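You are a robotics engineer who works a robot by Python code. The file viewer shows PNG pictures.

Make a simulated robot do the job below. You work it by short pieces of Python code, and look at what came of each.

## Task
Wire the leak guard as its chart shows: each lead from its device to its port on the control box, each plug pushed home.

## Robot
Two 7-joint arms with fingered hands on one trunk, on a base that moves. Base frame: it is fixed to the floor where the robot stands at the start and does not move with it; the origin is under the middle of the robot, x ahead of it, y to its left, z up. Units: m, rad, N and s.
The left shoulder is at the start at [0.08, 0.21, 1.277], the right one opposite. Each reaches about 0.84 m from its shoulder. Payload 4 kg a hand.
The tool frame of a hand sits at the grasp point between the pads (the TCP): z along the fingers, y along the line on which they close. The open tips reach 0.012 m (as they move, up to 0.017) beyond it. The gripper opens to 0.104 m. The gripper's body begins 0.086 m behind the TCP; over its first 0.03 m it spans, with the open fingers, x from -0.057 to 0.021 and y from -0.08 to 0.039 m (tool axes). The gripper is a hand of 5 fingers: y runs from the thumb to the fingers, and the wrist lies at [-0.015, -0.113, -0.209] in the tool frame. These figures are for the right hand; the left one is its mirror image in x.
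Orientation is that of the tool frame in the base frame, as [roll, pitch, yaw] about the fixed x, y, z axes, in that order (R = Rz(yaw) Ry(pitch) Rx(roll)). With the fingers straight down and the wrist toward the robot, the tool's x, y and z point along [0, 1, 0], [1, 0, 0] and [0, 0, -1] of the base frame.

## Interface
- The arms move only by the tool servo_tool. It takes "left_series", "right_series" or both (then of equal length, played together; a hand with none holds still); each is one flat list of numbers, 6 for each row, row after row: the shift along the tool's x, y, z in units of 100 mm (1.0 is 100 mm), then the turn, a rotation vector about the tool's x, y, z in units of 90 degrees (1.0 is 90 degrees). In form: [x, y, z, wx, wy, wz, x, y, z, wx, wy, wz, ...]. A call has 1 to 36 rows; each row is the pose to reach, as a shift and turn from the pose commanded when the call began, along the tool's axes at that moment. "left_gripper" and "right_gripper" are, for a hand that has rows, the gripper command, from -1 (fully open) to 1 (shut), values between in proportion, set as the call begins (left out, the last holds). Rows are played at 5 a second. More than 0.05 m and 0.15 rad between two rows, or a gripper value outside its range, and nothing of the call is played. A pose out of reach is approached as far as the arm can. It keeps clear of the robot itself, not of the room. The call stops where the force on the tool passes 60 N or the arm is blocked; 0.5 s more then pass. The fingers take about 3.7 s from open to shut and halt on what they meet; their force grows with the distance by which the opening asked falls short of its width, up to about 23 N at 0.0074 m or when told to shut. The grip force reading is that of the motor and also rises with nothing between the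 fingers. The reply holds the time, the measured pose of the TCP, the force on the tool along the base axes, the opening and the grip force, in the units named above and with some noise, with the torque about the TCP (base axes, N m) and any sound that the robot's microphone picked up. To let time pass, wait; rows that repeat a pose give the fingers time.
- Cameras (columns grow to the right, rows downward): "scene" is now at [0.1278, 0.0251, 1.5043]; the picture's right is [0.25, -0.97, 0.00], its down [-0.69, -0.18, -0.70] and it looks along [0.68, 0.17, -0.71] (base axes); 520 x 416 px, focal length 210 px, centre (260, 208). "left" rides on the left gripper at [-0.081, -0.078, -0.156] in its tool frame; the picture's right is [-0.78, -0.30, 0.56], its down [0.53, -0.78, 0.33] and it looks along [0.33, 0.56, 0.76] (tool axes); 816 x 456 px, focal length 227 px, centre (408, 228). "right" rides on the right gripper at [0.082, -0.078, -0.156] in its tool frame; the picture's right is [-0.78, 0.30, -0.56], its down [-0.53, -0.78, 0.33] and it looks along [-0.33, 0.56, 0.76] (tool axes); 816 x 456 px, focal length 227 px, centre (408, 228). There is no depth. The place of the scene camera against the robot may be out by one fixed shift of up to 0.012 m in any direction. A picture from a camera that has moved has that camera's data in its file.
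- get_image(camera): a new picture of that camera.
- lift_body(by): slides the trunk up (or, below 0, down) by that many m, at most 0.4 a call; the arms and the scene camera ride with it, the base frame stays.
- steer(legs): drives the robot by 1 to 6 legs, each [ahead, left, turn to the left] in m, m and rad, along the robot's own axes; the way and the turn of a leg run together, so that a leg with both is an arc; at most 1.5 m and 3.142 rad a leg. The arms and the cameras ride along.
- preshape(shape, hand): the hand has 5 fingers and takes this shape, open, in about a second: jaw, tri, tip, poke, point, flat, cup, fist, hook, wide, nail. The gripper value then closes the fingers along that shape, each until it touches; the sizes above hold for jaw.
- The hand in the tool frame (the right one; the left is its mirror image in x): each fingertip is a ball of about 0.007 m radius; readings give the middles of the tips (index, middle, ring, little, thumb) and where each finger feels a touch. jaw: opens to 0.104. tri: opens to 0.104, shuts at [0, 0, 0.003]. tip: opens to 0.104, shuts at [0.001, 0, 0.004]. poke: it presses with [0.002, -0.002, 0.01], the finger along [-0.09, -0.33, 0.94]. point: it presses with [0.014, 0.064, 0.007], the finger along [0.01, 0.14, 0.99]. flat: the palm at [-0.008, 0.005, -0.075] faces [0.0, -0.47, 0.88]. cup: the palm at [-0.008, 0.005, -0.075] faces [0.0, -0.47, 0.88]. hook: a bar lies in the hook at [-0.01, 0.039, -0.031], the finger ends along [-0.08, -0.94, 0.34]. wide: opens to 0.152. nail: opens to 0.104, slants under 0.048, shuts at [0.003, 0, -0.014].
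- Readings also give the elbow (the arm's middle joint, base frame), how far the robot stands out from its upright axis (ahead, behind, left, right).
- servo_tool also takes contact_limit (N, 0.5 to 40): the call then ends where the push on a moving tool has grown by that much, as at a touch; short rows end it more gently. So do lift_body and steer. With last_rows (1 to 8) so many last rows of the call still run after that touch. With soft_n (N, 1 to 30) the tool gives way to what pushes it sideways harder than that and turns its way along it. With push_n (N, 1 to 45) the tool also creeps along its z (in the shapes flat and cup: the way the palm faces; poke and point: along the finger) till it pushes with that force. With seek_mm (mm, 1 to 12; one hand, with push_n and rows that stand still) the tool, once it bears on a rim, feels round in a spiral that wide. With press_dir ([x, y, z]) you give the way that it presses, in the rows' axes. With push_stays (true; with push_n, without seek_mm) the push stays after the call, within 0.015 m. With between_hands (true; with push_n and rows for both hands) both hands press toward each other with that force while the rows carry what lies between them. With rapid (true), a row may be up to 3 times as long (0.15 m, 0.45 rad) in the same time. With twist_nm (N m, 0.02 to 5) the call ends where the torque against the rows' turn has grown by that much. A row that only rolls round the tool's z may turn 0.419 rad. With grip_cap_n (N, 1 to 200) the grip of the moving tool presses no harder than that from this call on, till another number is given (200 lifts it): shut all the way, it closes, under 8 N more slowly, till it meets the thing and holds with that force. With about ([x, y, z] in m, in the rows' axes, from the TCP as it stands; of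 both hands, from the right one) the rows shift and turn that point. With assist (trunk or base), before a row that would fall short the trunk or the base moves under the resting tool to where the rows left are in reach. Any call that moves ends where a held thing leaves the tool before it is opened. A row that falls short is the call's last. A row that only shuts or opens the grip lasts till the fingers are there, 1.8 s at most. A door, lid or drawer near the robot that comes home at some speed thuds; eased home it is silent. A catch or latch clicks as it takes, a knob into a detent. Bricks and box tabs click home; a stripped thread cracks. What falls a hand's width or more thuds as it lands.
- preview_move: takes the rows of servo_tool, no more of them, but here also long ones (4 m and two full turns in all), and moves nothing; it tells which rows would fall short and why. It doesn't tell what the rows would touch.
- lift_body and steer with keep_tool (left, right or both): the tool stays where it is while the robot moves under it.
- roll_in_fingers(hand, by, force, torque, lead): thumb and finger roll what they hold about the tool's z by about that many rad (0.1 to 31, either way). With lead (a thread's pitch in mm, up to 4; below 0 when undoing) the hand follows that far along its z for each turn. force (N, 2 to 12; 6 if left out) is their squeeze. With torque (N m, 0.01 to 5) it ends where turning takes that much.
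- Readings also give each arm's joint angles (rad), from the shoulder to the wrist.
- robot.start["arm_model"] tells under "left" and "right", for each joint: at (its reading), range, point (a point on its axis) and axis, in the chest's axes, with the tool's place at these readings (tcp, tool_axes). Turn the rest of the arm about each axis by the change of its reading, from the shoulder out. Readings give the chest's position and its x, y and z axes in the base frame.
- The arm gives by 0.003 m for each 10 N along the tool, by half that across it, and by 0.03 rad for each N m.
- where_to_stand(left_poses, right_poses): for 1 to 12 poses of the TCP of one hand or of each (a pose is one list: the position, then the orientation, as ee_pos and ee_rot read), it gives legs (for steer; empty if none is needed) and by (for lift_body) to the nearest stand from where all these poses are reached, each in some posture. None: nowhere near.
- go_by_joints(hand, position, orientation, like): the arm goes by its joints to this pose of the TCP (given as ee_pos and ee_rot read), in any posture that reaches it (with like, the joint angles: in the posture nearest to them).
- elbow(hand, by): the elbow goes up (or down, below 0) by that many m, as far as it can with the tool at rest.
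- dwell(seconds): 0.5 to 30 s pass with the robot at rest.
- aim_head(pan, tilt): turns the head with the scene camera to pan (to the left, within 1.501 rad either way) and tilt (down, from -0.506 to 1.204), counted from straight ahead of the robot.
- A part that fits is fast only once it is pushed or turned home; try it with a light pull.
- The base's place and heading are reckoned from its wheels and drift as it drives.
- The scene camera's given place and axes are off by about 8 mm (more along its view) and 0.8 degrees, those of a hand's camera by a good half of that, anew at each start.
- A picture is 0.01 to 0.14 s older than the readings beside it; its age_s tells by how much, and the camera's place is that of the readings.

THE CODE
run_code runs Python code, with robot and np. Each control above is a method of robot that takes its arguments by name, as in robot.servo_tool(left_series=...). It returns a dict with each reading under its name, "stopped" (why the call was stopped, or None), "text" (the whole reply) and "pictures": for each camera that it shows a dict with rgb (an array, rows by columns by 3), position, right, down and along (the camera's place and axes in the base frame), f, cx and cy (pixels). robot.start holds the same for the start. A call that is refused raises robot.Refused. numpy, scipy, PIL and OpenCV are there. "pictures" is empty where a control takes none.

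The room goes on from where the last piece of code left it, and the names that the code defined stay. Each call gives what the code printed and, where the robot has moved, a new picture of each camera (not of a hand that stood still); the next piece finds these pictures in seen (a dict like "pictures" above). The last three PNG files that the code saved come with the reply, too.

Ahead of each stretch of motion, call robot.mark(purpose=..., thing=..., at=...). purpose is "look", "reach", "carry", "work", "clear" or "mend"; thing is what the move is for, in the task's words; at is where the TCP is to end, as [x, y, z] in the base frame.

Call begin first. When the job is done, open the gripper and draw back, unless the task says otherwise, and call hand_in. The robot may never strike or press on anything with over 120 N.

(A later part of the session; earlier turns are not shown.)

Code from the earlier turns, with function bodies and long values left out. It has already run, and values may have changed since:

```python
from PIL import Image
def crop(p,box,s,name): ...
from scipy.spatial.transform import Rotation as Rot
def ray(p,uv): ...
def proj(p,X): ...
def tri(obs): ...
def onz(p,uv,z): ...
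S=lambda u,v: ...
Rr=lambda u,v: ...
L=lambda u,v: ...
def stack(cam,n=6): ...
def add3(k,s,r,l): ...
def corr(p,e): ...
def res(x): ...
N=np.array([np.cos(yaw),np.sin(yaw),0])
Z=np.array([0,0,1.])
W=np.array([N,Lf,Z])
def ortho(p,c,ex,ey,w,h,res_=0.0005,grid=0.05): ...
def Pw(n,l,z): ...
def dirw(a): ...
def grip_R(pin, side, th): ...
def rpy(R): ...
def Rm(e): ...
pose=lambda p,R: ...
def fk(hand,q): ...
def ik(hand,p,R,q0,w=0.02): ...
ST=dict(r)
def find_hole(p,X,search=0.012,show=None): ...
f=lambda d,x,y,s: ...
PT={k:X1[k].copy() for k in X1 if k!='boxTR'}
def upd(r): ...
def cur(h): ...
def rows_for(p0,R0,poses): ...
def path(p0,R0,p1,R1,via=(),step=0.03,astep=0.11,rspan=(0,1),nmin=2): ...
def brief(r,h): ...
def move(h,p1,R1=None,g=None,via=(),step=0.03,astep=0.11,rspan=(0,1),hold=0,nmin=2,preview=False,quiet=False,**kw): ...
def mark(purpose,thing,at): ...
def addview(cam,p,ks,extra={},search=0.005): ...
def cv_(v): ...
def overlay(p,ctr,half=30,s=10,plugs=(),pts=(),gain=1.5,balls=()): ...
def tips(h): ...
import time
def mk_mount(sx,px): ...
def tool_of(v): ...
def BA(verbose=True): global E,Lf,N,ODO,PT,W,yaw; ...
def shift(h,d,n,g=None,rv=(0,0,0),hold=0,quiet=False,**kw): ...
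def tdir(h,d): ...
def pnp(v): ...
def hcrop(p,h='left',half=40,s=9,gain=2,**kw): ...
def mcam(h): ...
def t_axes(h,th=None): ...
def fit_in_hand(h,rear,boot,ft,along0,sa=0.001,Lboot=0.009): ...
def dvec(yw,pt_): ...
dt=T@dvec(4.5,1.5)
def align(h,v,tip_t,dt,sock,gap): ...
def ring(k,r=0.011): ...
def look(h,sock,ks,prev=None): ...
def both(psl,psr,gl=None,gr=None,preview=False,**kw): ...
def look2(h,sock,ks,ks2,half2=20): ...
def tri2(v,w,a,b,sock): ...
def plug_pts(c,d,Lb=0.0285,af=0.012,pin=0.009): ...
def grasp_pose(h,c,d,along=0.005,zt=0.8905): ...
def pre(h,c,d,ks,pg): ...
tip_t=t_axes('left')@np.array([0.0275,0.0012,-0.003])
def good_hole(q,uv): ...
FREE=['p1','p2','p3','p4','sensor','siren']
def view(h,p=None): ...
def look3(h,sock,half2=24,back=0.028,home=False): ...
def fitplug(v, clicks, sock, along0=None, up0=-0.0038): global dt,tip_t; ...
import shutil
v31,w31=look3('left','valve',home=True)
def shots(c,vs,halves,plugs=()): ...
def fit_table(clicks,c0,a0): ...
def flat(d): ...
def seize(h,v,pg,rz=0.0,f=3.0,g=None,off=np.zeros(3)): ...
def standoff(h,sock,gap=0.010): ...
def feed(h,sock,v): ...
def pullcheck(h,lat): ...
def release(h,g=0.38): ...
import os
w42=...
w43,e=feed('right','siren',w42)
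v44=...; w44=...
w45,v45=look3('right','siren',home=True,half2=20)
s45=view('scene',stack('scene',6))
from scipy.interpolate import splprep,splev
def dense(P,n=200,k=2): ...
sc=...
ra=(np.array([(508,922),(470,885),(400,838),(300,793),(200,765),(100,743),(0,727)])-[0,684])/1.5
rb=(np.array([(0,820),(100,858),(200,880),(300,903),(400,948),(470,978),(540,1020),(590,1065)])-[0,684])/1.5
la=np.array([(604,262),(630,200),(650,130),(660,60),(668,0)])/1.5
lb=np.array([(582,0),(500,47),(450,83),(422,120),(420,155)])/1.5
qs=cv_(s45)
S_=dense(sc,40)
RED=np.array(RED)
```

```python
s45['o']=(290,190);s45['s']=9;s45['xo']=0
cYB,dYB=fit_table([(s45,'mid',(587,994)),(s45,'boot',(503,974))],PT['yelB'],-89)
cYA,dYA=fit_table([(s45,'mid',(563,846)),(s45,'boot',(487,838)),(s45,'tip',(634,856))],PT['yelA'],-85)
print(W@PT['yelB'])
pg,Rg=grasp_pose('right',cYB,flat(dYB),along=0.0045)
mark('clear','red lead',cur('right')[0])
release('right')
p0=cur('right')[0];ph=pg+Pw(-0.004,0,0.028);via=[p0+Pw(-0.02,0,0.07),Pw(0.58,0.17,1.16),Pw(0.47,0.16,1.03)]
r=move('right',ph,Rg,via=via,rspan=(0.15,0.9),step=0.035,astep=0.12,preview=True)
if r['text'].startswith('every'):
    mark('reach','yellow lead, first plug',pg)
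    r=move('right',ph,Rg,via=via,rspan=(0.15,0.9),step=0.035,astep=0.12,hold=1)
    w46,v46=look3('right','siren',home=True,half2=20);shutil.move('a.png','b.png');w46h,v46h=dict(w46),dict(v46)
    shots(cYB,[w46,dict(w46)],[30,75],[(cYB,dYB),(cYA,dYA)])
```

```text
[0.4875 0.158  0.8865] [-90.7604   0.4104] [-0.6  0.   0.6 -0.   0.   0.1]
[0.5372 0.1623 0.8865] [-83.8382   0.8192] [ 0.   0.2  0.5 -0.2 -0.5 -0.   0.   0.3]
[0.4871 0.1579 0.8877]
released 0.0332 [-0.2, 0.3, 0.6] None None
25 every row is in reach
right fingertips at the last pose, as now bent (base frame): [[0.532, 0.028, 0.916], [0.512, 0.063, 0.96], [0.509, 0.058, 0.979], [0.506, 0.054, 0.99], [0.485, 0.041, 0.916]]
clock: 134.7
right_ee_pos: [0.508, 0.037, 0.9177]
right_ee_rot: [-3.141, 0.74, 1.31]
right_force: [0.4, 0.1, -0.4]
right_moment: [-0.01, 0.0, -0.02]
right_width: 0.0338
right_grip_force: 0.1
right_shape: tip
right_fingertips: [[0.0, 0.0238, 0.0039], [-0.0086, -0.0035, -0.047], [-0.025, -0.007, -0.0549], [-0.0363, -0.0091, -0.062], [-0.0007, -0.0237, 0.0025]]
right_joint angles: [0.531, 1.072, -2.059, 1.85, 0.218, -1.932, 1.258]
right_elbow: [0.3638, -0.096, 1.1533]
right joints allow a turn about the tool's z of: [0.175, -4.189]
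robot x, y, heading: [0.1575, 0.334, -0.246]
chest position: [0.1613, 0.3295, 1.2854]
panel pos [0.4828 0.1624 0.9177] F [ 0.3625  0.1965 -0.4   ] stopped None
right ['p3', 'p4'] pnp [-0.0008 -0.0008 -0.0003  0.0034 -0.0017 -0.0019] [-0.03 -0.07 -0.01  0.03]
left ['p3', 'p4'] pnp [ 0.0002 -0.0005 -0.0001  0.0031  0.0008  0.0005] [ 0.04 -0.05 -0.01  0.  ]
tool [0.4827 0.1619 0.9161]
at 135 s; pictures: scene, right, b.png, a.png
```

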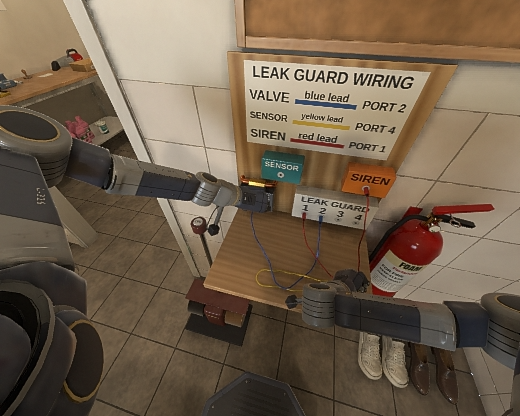

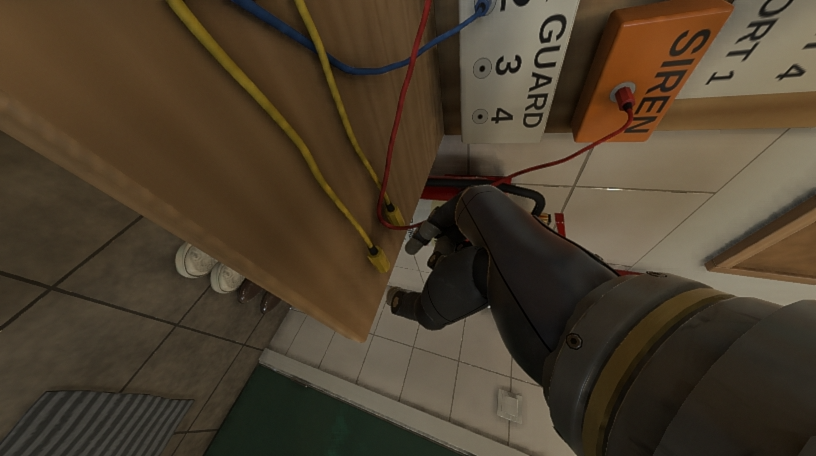

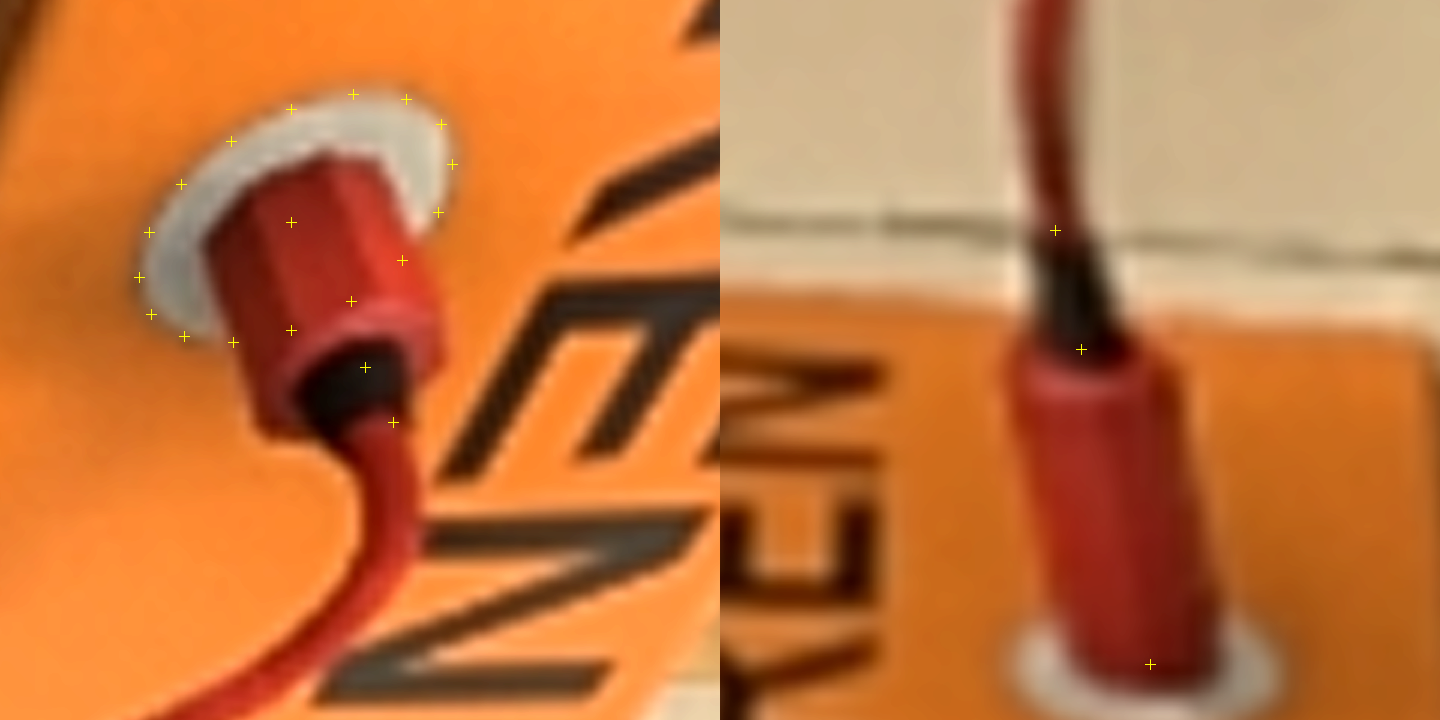

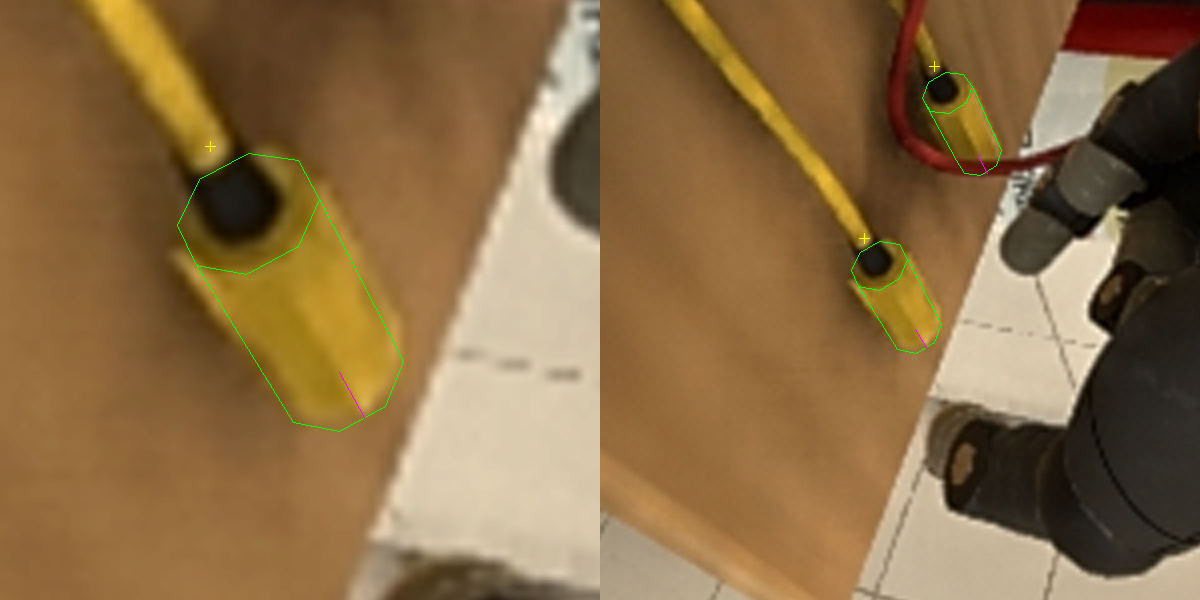

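```python
tri2(w46h,v46h,(350,378),(1088,366),'siren')
o2=np.array(overlay(cv_(w46),cYB,75,4)[1])
rc=(np.array([(918,5),(897,80),(905,135),(940,162),(1000,166),(1060,153)])-[600,0])/4+o2
S2=dense(sc,400)
for uv in dense(rc,9):
    o_,d=ray(cv_(w46),uv);Pn=o_+np.linspace(0.12,0.27,600)[:,None]*d
    dd=np.linalg.norm(proj(qs,Pn)[:,None]-S2[None],axis=2).min(1);j=dd.argmin();print(W@Pn[j],round(dd[j],1))
hose=dense([(45,294),(120,328),(190,368),(212,430)],100,k=1)
for uv in [(160,303),(260,342),(358,381),(440,445)]:
    o_,d=ray(cv_(w31),uv);Pn=o_+np.linspace(0.1,0.5,800)[:,None]*d
    hs=dense([(425,186),(480,185),(520,187),(540,200)],100,k=1)
    dd=np.linalg.norm(proj(cv_(w46),Pn)[:,None]-hs[None],axis=2).min(1);j=dd.argmin();print('hose',W@Pn[j],round(dd[j],1),np.linalg.norm(proj(cv_(w45),Pn[j])-hose,axis=1).min().round(1))
```

```text
[-0.0265 -0.0021  0.0001] [[-0.2, -0.0], [-0.1, -0.1]]
[0.5268 0.2133 0.8933] 0.1
[0.5244 0.2052 0.8884] 0.1
[0.5215 0.1965 0.8851] 0.0
[0.5204 0.1843 0.8816] 0.1
[0.5209 0.1723 0.8822] 0.0
[0.5153 0.1745 0.8938] 0.0
[0.5046 0.1902 0.9106] 0.1
[0.4997 0.1999 0.9223] 0.1
[0.5396 0.1521 0.9104] 0.0
hose [0.6194 0.0755 0.857 ] 30.7 72.5
hose [0.6874 0.0707 0.8774] 0.1 1.7
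hose [0.6966 0.0701 0.9655] 0.2 3.4
hose [0.7027 0.0555 1.0265] 0.4 7.2
at 135 s; pictures: none, as the robot has not moved
```

```python
w47=seize('right',w46,pg+Pw(0,0.0003,0),rz=0.5,g=0.52)
pt,Rt=tool_of(w47);cH=t_axes('right').T@Rt.T@(cYB-pt);print(cH)
```

```text
None
[0.4882 0.1623 0.8927] [-0.5, 0.5, -0.1] None 0.0257
clock: 139.4
right_ee_pos: [0.5142, 0.0368, 0.8912]
right_ee_rot: [3.141, 0.736, 1.317]
right_force: [-0.5, 0.0, 4.6]
right_mean force: [0.6, -0.33, 2.97]
right_moment: [0.02, -0.02, 0.0]
right_width: 0.0092
right_grip_force: 22.9
right_shape: tip
right_fingertips: [[0.0014, 0.0094, 0.0041], [-0.0093, -0.0027, -0.0579], [-0.0253, -0.0049, -0.0651], [-0.0374, -0.0052, -0.0706], [-0.0007, -0.0108, 0.0027]]
right_touch: [[0.0011, 0.0071, 0.004], -, -, -, [-0.0002, -0.0066, 0.003]]
right_joint angles: [0.527, 1.035, -2.093, 1.772, 0.182, -1.861, 1.272]
right_elbow: [0.3624, -0.0912, 1.14]
right joints allow a turn about the tool's z of: [0.175, -4.189]
robot x, y, heading: [0.1575, 0.334, -0.246]
chest position: [0.1609, 0.3297, 1.2855]
panel pos [0.4888 0.1637 0.8912] F [-0.4842 -0.1246  4.6   ] stopped None
right ['p3', 'p4'] pnp [-0.0003 -0.0008 -0.0002  0.0029 -0.0003 -0.0014] [-0.04 -0.02  0.02 -0.03]
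[ 0.0055 -0.001  -0.0037]
at 139 s; pictures: scene, right, a.png
```

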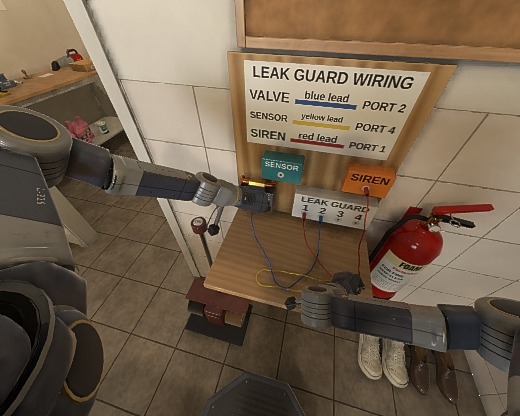

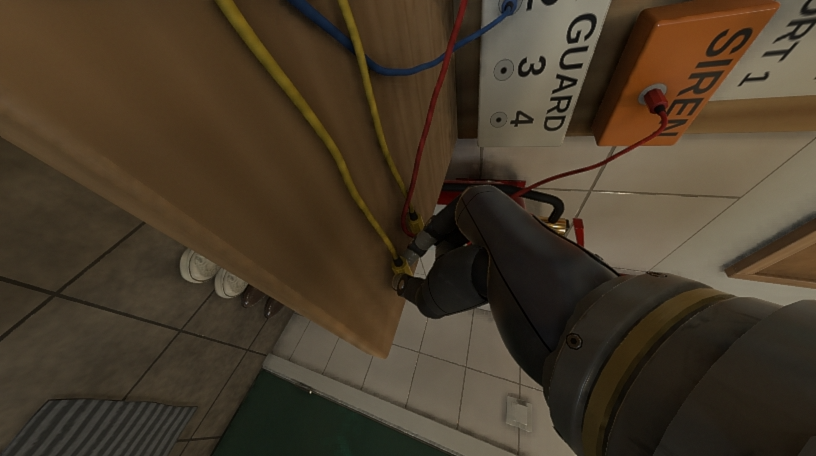

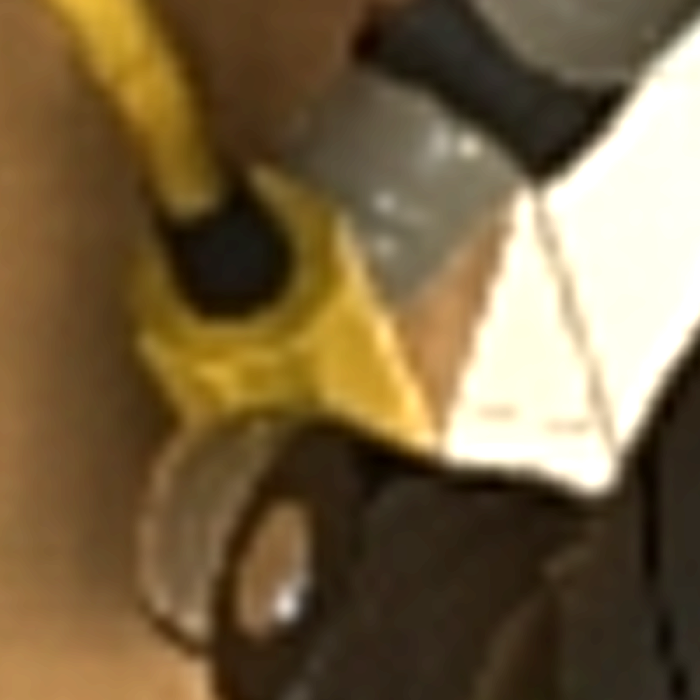

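```python
fitplug(w47,[(w47,'rear',(238,268),0),(w47,'boot',(194,188),0),(w47,'edge',(440,432),0),(w47,'edge',(168,400),0)],'p4',cH[0],up0=-0.0042);os.remove('b.png')
p1,Ri=standoff('right','p4');p0=cur('right')[0];pm=Pw(0.605,0.118,0.955)
via=[p0+Pw(-0.008,-0.005,0.06),Pw(0.48,0.10,0.955),Pw(0.53,0.105,0.955)]
r=move('right',pm,Ri,via=via,rspan=(0.1,0.95),step=0.02,astep=0.12,preview=True)
if r['text'].startswith('every'):
    mark('carry','yellow lead, first plug to port 4',p1+N*0.019)
    r=move('right',pm,Ri,via=via,rspan=(0.1,0.95),step=0.02,astep=0.12)
    s48=view('scene',stack('scene',4));crop(s48['p'],(230,170,410,340),6,'a.png')
```

```text
centre [ 0.005  -0.0004 -0.0047] yaw,pitch [2.6531 0.5193] +- [1.6196 1.465 ] tip [ 0.0283  0.0006 -0.0044] res [-0.3  0.8 -0.7  0.   0.9  2.9 -0.4 -0.6  0.2  0.  -0.4]
tip-sock [-0.2495 -0.0261 -0.0615] dir [ 0.0446 -0.9989  0.0113]
21 every row is in reach
right fingertips at the last pose, as now bent (base frame): [[0.62, -0.028, 0.95], [0.584, -0.032, 1.003], [0.59, -0.035, 1.019], [0.595, -0.037, 1.032], [0.614, -0.049, 0.953]]
clock: 144.1
right_ee_pos: [0.6149, -0.0362, 0.9544]
right_ee_rot: [3.137, 0.728, 2.856]
right_force: [-0.2, -0.5, 0.3]
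right_moment: [-0.02, -0.05, 0.0]
right_width: 0.0105
right_grip_force: 10.4
right_shape: tip
right_fingertips: [[0.0014, 0.0094, 0.0041], [-0.0083, -0.0016, -0.0585], [-0.0244, -0.0046, -0.0657], [-0.0374, -0.0052, -0.0706], [0.0018, -0.0122, 0.0019]]
right_touch: [[0.0026, 0.0057, 0.0041], -, -, -, [0.0022, -0.0067, 0.0046]]
right_joint angles: [1.182, 1.487, -2.112, 1.618, -0.579, 0.281, 0.873]
right_elbow: [0.2124, -0.1921, 1.2734]
right joints allow a turn about the tool's z of: [3.142, -0.698]
robot x, y, heading: [0.1575, 0.334, -0.246]
chest position: [0.161, 0.3288, 1.2858]
panel pos [0.6045 0.1181 0.9544] F [-0.0691 -0.5341  0.3   ] stopped None
scene ['p3', 'p4', 'sensor'] pnp [-0.     -0.0001 -0.0001  0.0003  0.0001 -0.0001] [ 0.03  0.2   0.01 -0.1  -0.04 -0.06]
at 144 s; pictures: scene, right, a.png
```

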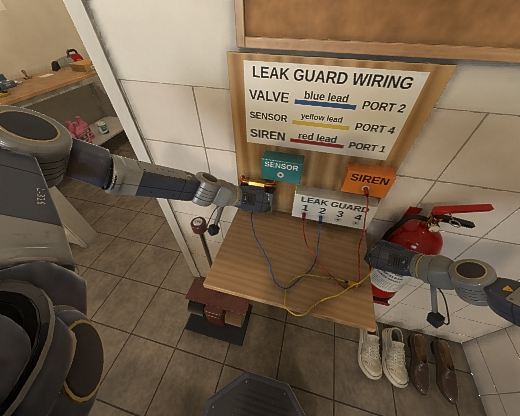

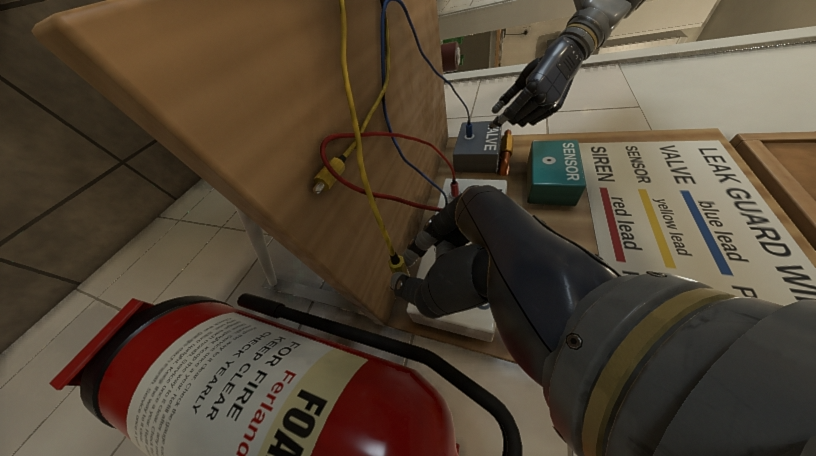

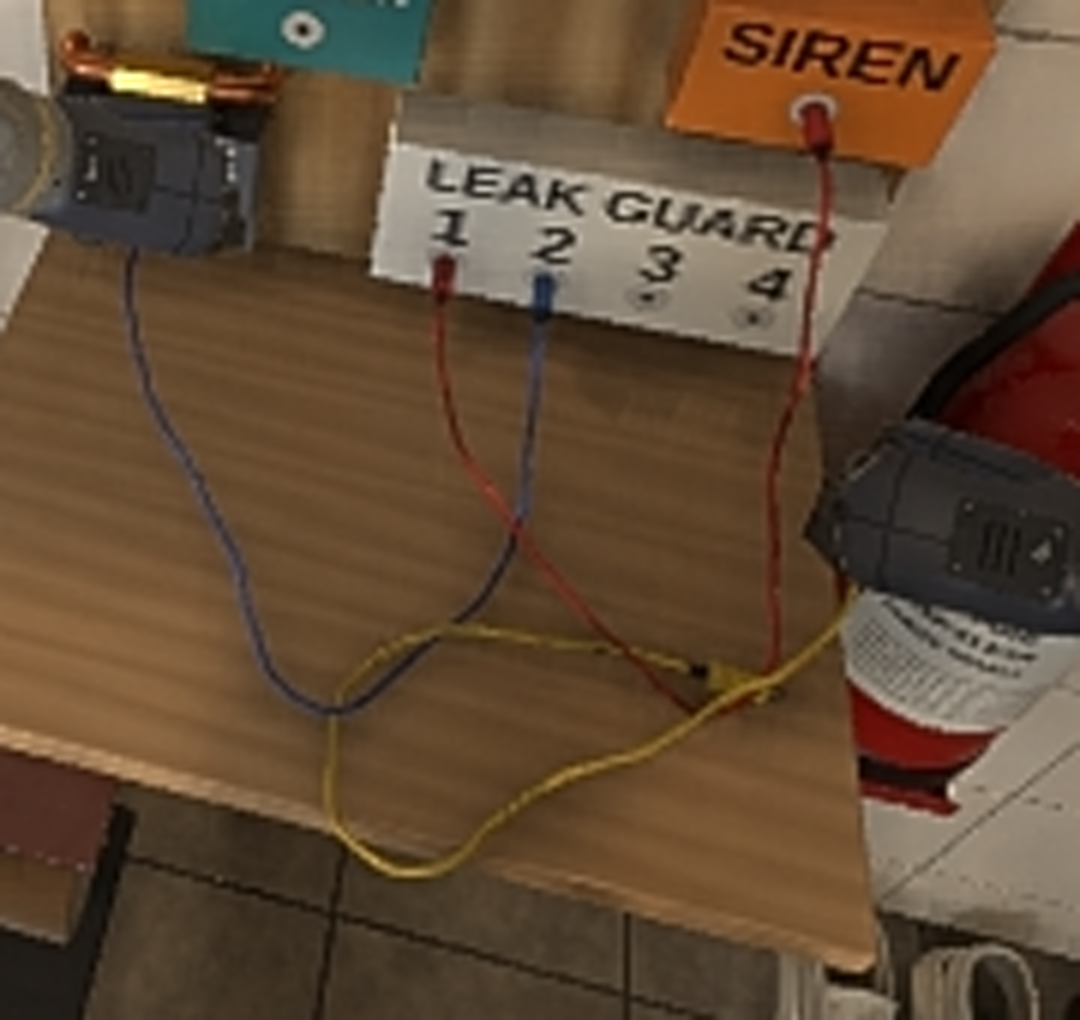

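```python
Ri2=Rot.from_rotvec(Z*np.radians(3)).as_matrix()@Ri
r=move('right',p1,Ri2,via=[Pw(0.64,0.135,0.953),p1-N*0.03],step=0.018,hold=1)
w49,v49=look3('right','p4',half2=18)
```

```text
clock: 146.1
right_ee_pos: [0.7177, -0.0197, 0.9516]
right_ee_rot: [-3.139, 0.727, 2.917]
right_force: [0.3, 1.0, 0.0]
right_moment: [0.01, 0.0, -0.01]
right_width: 0.0099
right_grip_force: 10.6
right_shape: tip
right_fingertips: [[0.0014, 0.0094, 0.0041], [-0.0083, -0.0016, -0.0585], [-0.0244, -0.0046, -0.0657], [-0.0374, -0.0052, -0.0706], [0.001, -0.0118, 0.0028]]
right_touch: [[0.0015, 0.0056, 0.005], -, -, -, [0.0026, -0.007, 0.0051]]
right_joint angles: [0.852, 1.44, -2.021, 1.25, -0.529, 0.41, 0.899]
right_elbow: [0.3074, -0.1659, 1.2552]
right joints allow a turn about the tool's z of: [6.283, -3.84]
robot x, y, heading: [0.1575, 0.334, -0.246]
chest position: [0.1615, 0.3289, 1.2858]
panel pos [0.7    0.1597 0.9516] F [0.0414 1.0432 0.    ] stopped None
right ['sensor'] pnp [-0.0004 -0.0003  0.0001  0.0008 -0.0016 -0.0012] [-0.03 -0.03]
left ['p3', 'p4'] pnp [-0.0003 -0.0001 -0.0001  0.0007 -0.0012 -0.0004] [-0.   -0.   -0.02 -0.01]
tool [0.6998 0.1606 0.9511]
at 146 s; pictures: scene, right, a.png
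```

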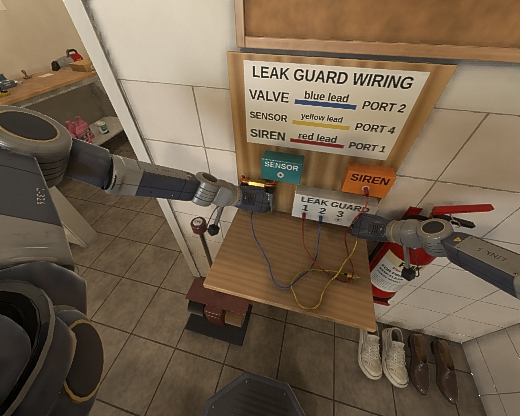

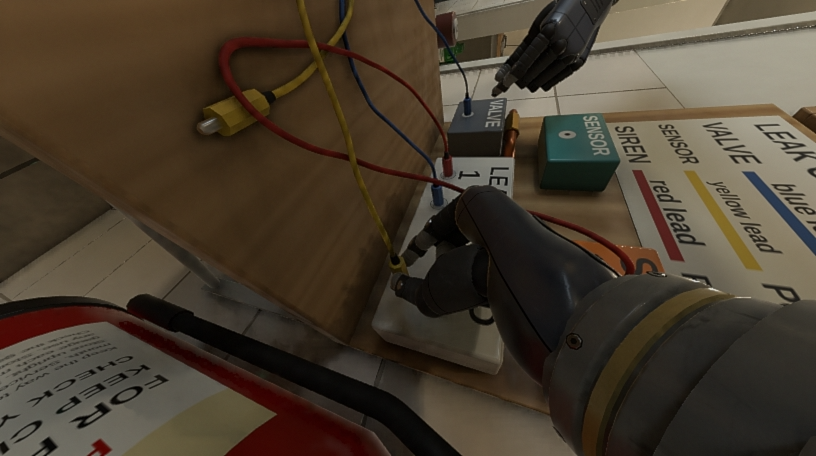

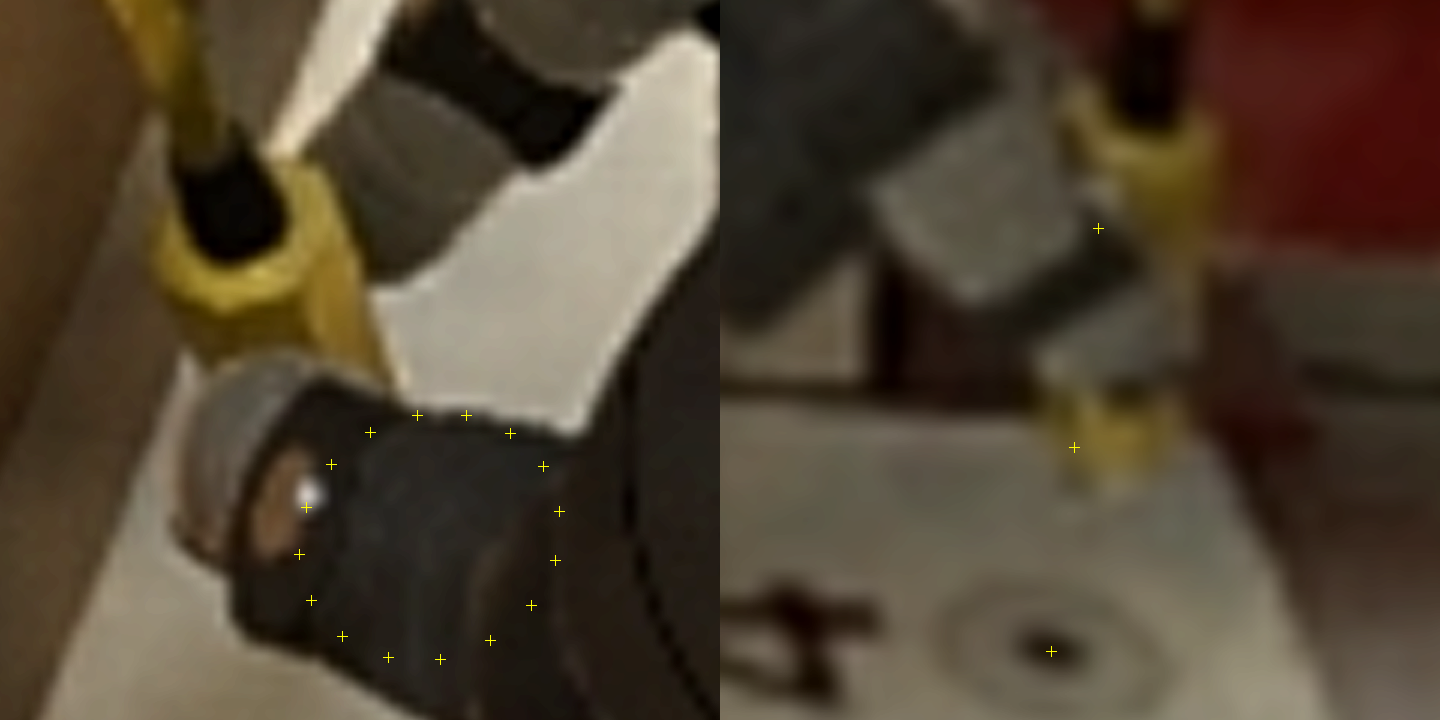

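```python
fitplug(w49,[(w49,'rear',(244,226),0),(w49,'boot',(205,145),0),(w49,'edge',(392,378),0),(w49,'edge',(192,352),0),(v49,'rear',(1143,122),720),(v49,'boot',(1152,18),720),(v49,'front',(1110,445),720)],'p4',cH[0],up0=-0.0055)
d,rv=align('right',w49,tip_t,dt,'p4',0.003);print(W@d,np.degrees(W@rv))
if np.linalg.norm(d)<0.014 and np.linalg.norm(rv)<0.12:
    r=shift('right',d,3,rv=rv,hold=1,quiet=True)
    w50,v50=look3('right','p4',half2=18);pt,Rt=tool_of(w50);print('tip-sock',W@(pt+Rt@tip_t-PT['p4']),W@cur('right')[0],r['right_force'],r['right_grip_force'])
```

```text
centre [ 0.0049 -0.0011 -0.0075] yaw,pitch [-2.9736 -0.1146] +- [1.0577 0.7986] tip [ 0.0281 -0.0023 -0.0075] res [-0.3  0.8  0.8 -0.1 -0.3  0.9  0.3  1.2  1.  -1.2 -0.2 -0.6 -0.3 -2.4 -0.3 -0.  -0.6]
tip-sock [-0.0106 -0.0024 -0.0039] dir [ 0.9995 -0.0296 -0.009 ]
[0.0075 0.0015 0.0036] [ 0.     -0.5183  1.6984]
right ['sensor'] pnp [-0.0004 -0.0003  0.0002  0.0006 -0.0021 -0.0012] [-0.04 -0.02]
left ['p3'] pnp [-0.0002 -0.0001 -0.0001  0.0007 -0.001  -0.0003] [-0.03 -0.01]
tool [0.7079 0.1618 0.9552]
tip-sock [-0.0024 -0.0003  0.0006] [0.7079 0.1622 0.9557] [-0.5, 1.0, 0.2] 10.0
at 147 s; pictures: scene, right, b.png, a.png
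```

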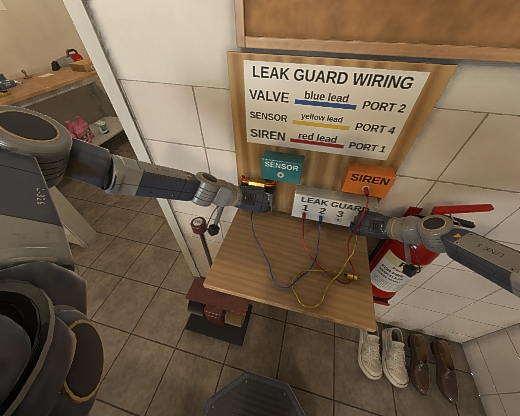

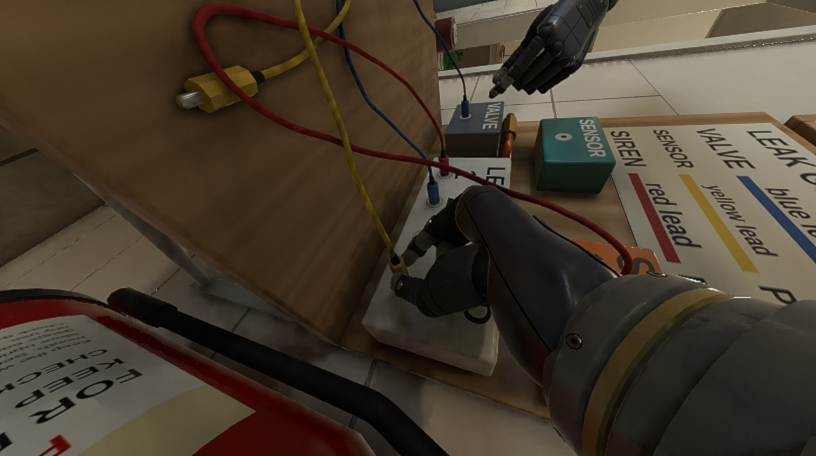

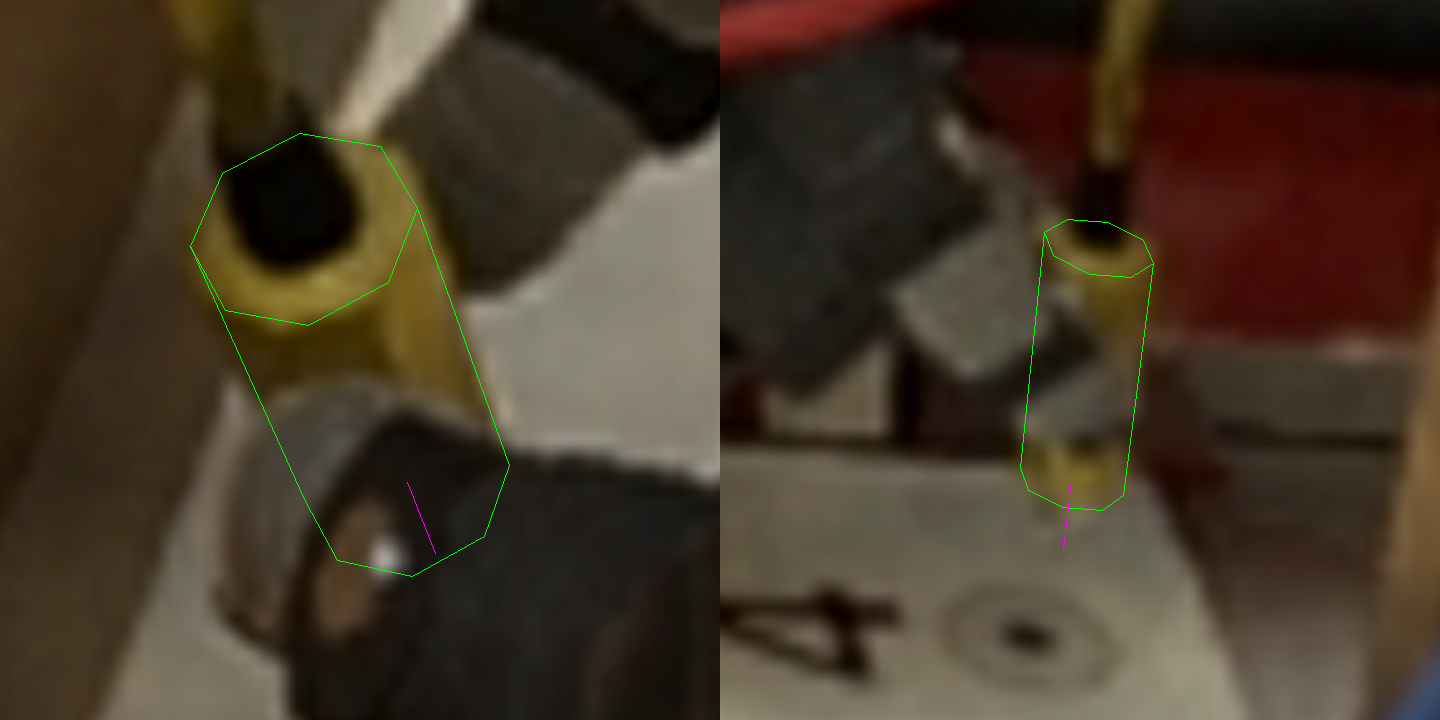

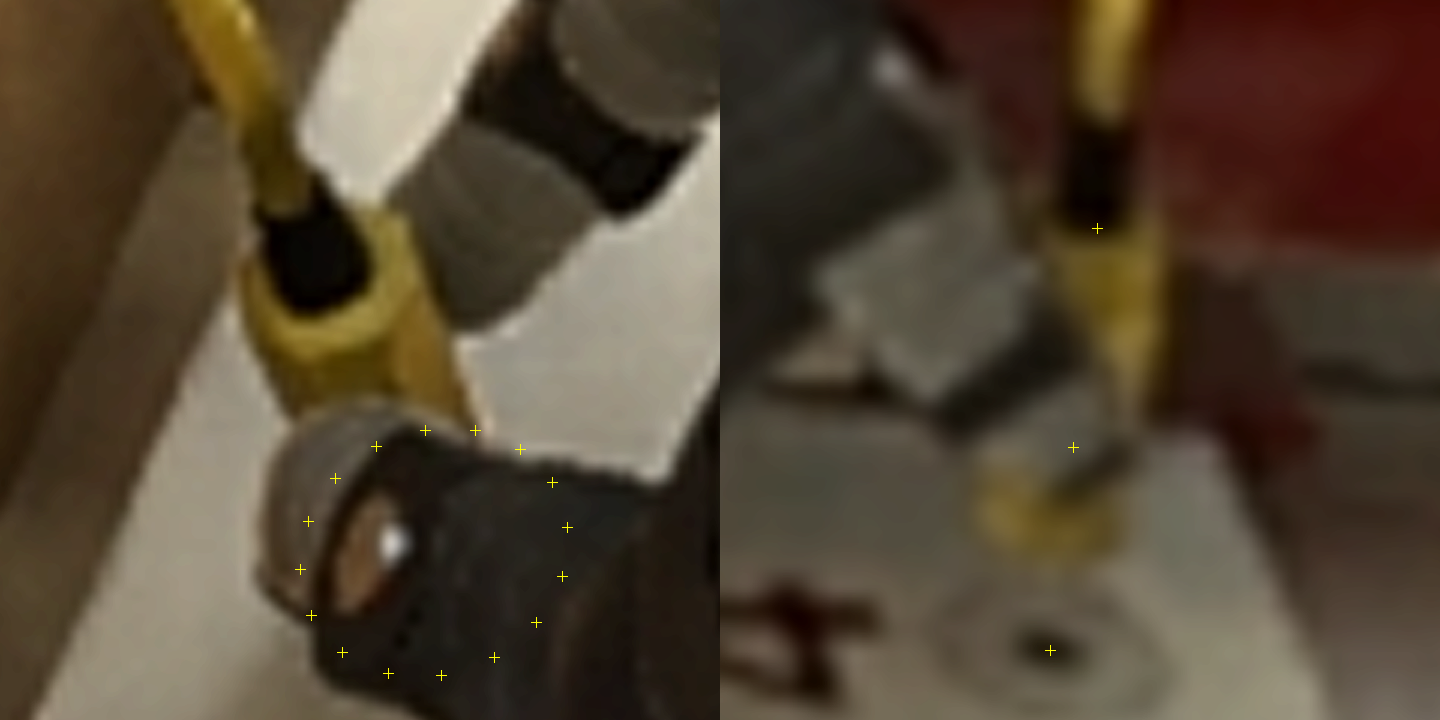

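```python
FREE.remove('p4')
tip_t=tip_t+t_axes('right')@np.array([0,0,0.0006])
mark('work','yellow lead, push the plug home in port 4',cur('right')[0]+N*0.012)
w51,e=feed('right','p4',w50);print(ST['right_touch'])
w51,v51=look3('right','p4',home=True,half2=18)
```

```text
right ['sensor'] pnp [-0.0004 -0.0004  0.0001  0.0012 -0.0015 -0.0015] [-0.03 -0.03]
fed: tip-sock [ 0.0059  0.0012 -0.0001] F [-0.1744  0.6779  0.7   ] 8.0 stopped in row 5 (right hand): the held thing left the tool; the commanded pose is now the measured one
[[0.0018, 0.0055, 0.0041], None, None, None, [0.0015, -0.0073, 0.0039]]
right ['sensor'] pnp [-0.0004 -0.0004  0.0001  0.0012 -0.0015 -0.0015] [-0.03 -0.03]
left ['p3'] pnp [-0.0003 -0.0001 -0.0001  0.0007 -0.0011 -0.0003] [-0.03 -0.01]
tool [0.7162 0.1633 0.954 ]
at 149 s; pictures: scene, right, a.png
```

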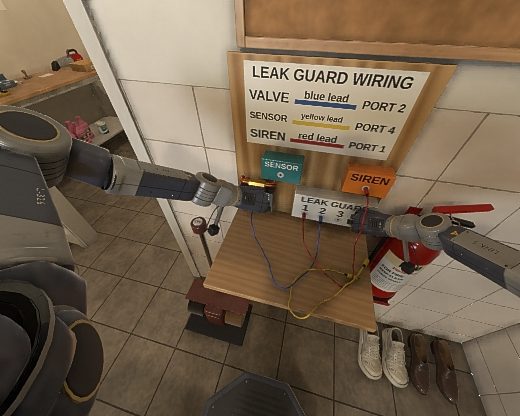

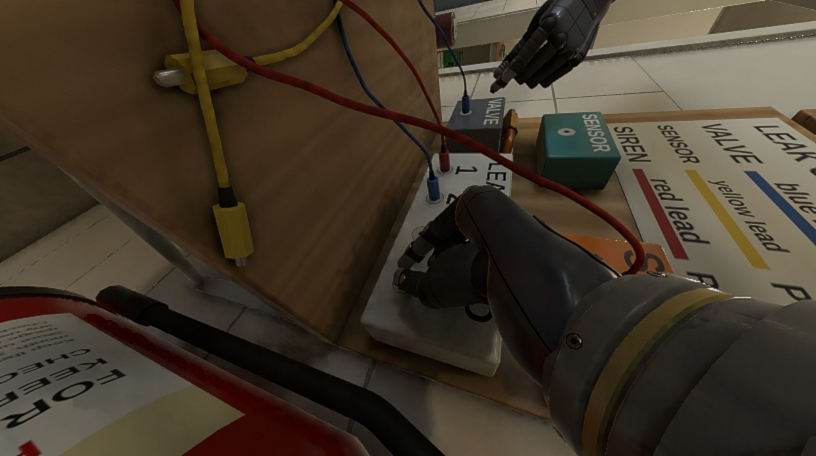

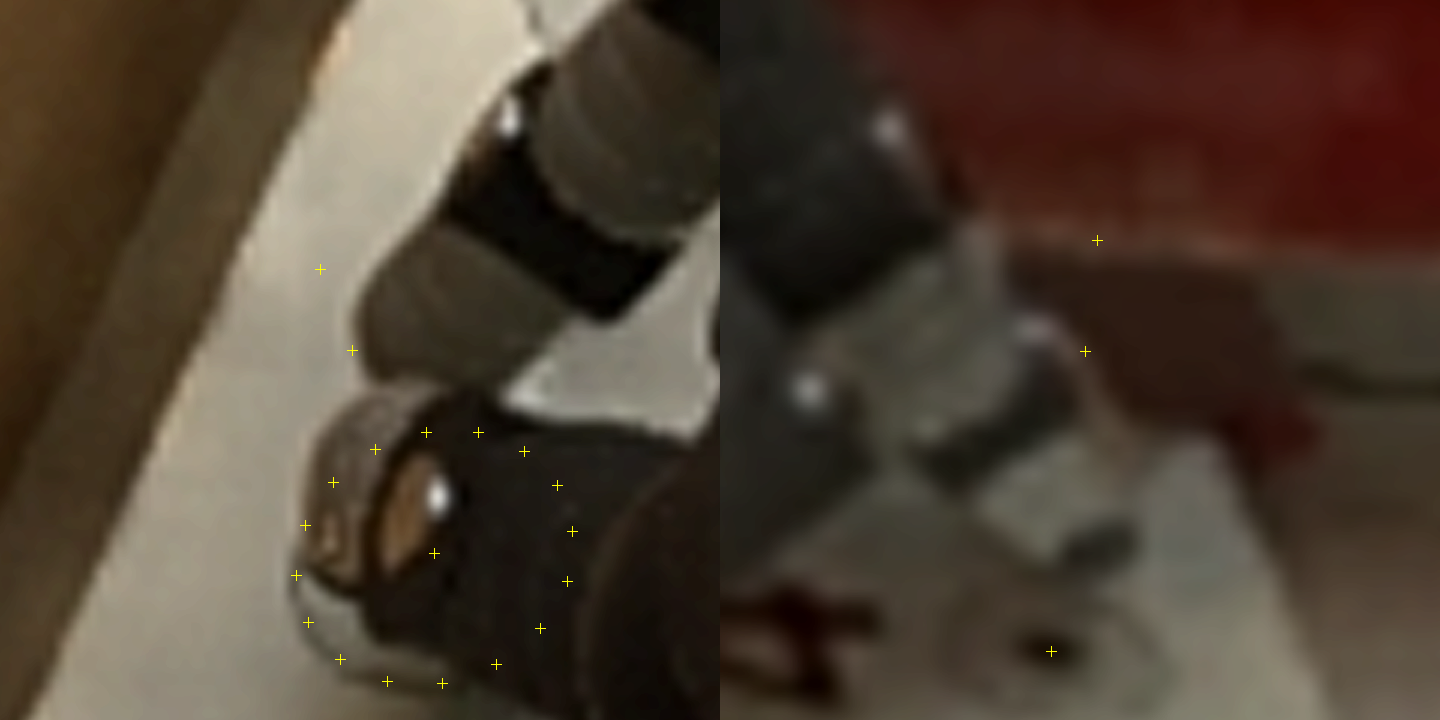

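```python
FREE.append('p4')
time.sleep(1.0)
w52=view('right');v52=view('left');s52=view('scene',stack('scene',6))
crop(s52['p'],(270,200,400,330),8,'b.png')
c0=onz(cv_(w52),(233,230),0.8865);print(W@c0)
shots(c0,[w52,v52,s52],[60,25,20])
crop(w52['p'],(60,0,460,340),3,'c.png')
```

```text
right ['sensor'] pnp [-0.0004 -0.0004  0.0001  0.0012 -0.0015 -0.0016] [-0.03 -0.03]
left ['p3'] pnp [-0.0003 -0.0001 -0.0001  0.0007 -0.0011 -0.0003] [-0.03 -0.01]
scene ['p3', 'sensor'] pnp [-0.0001 -0.0001 -0.0001  0.0001 -0.      0.0007] [ 0.03  0.11 -0.03 -0.12]
[0.6246 0.1162 0.8865]
at 149 s; pictures: b.png, a.png, c.png
```

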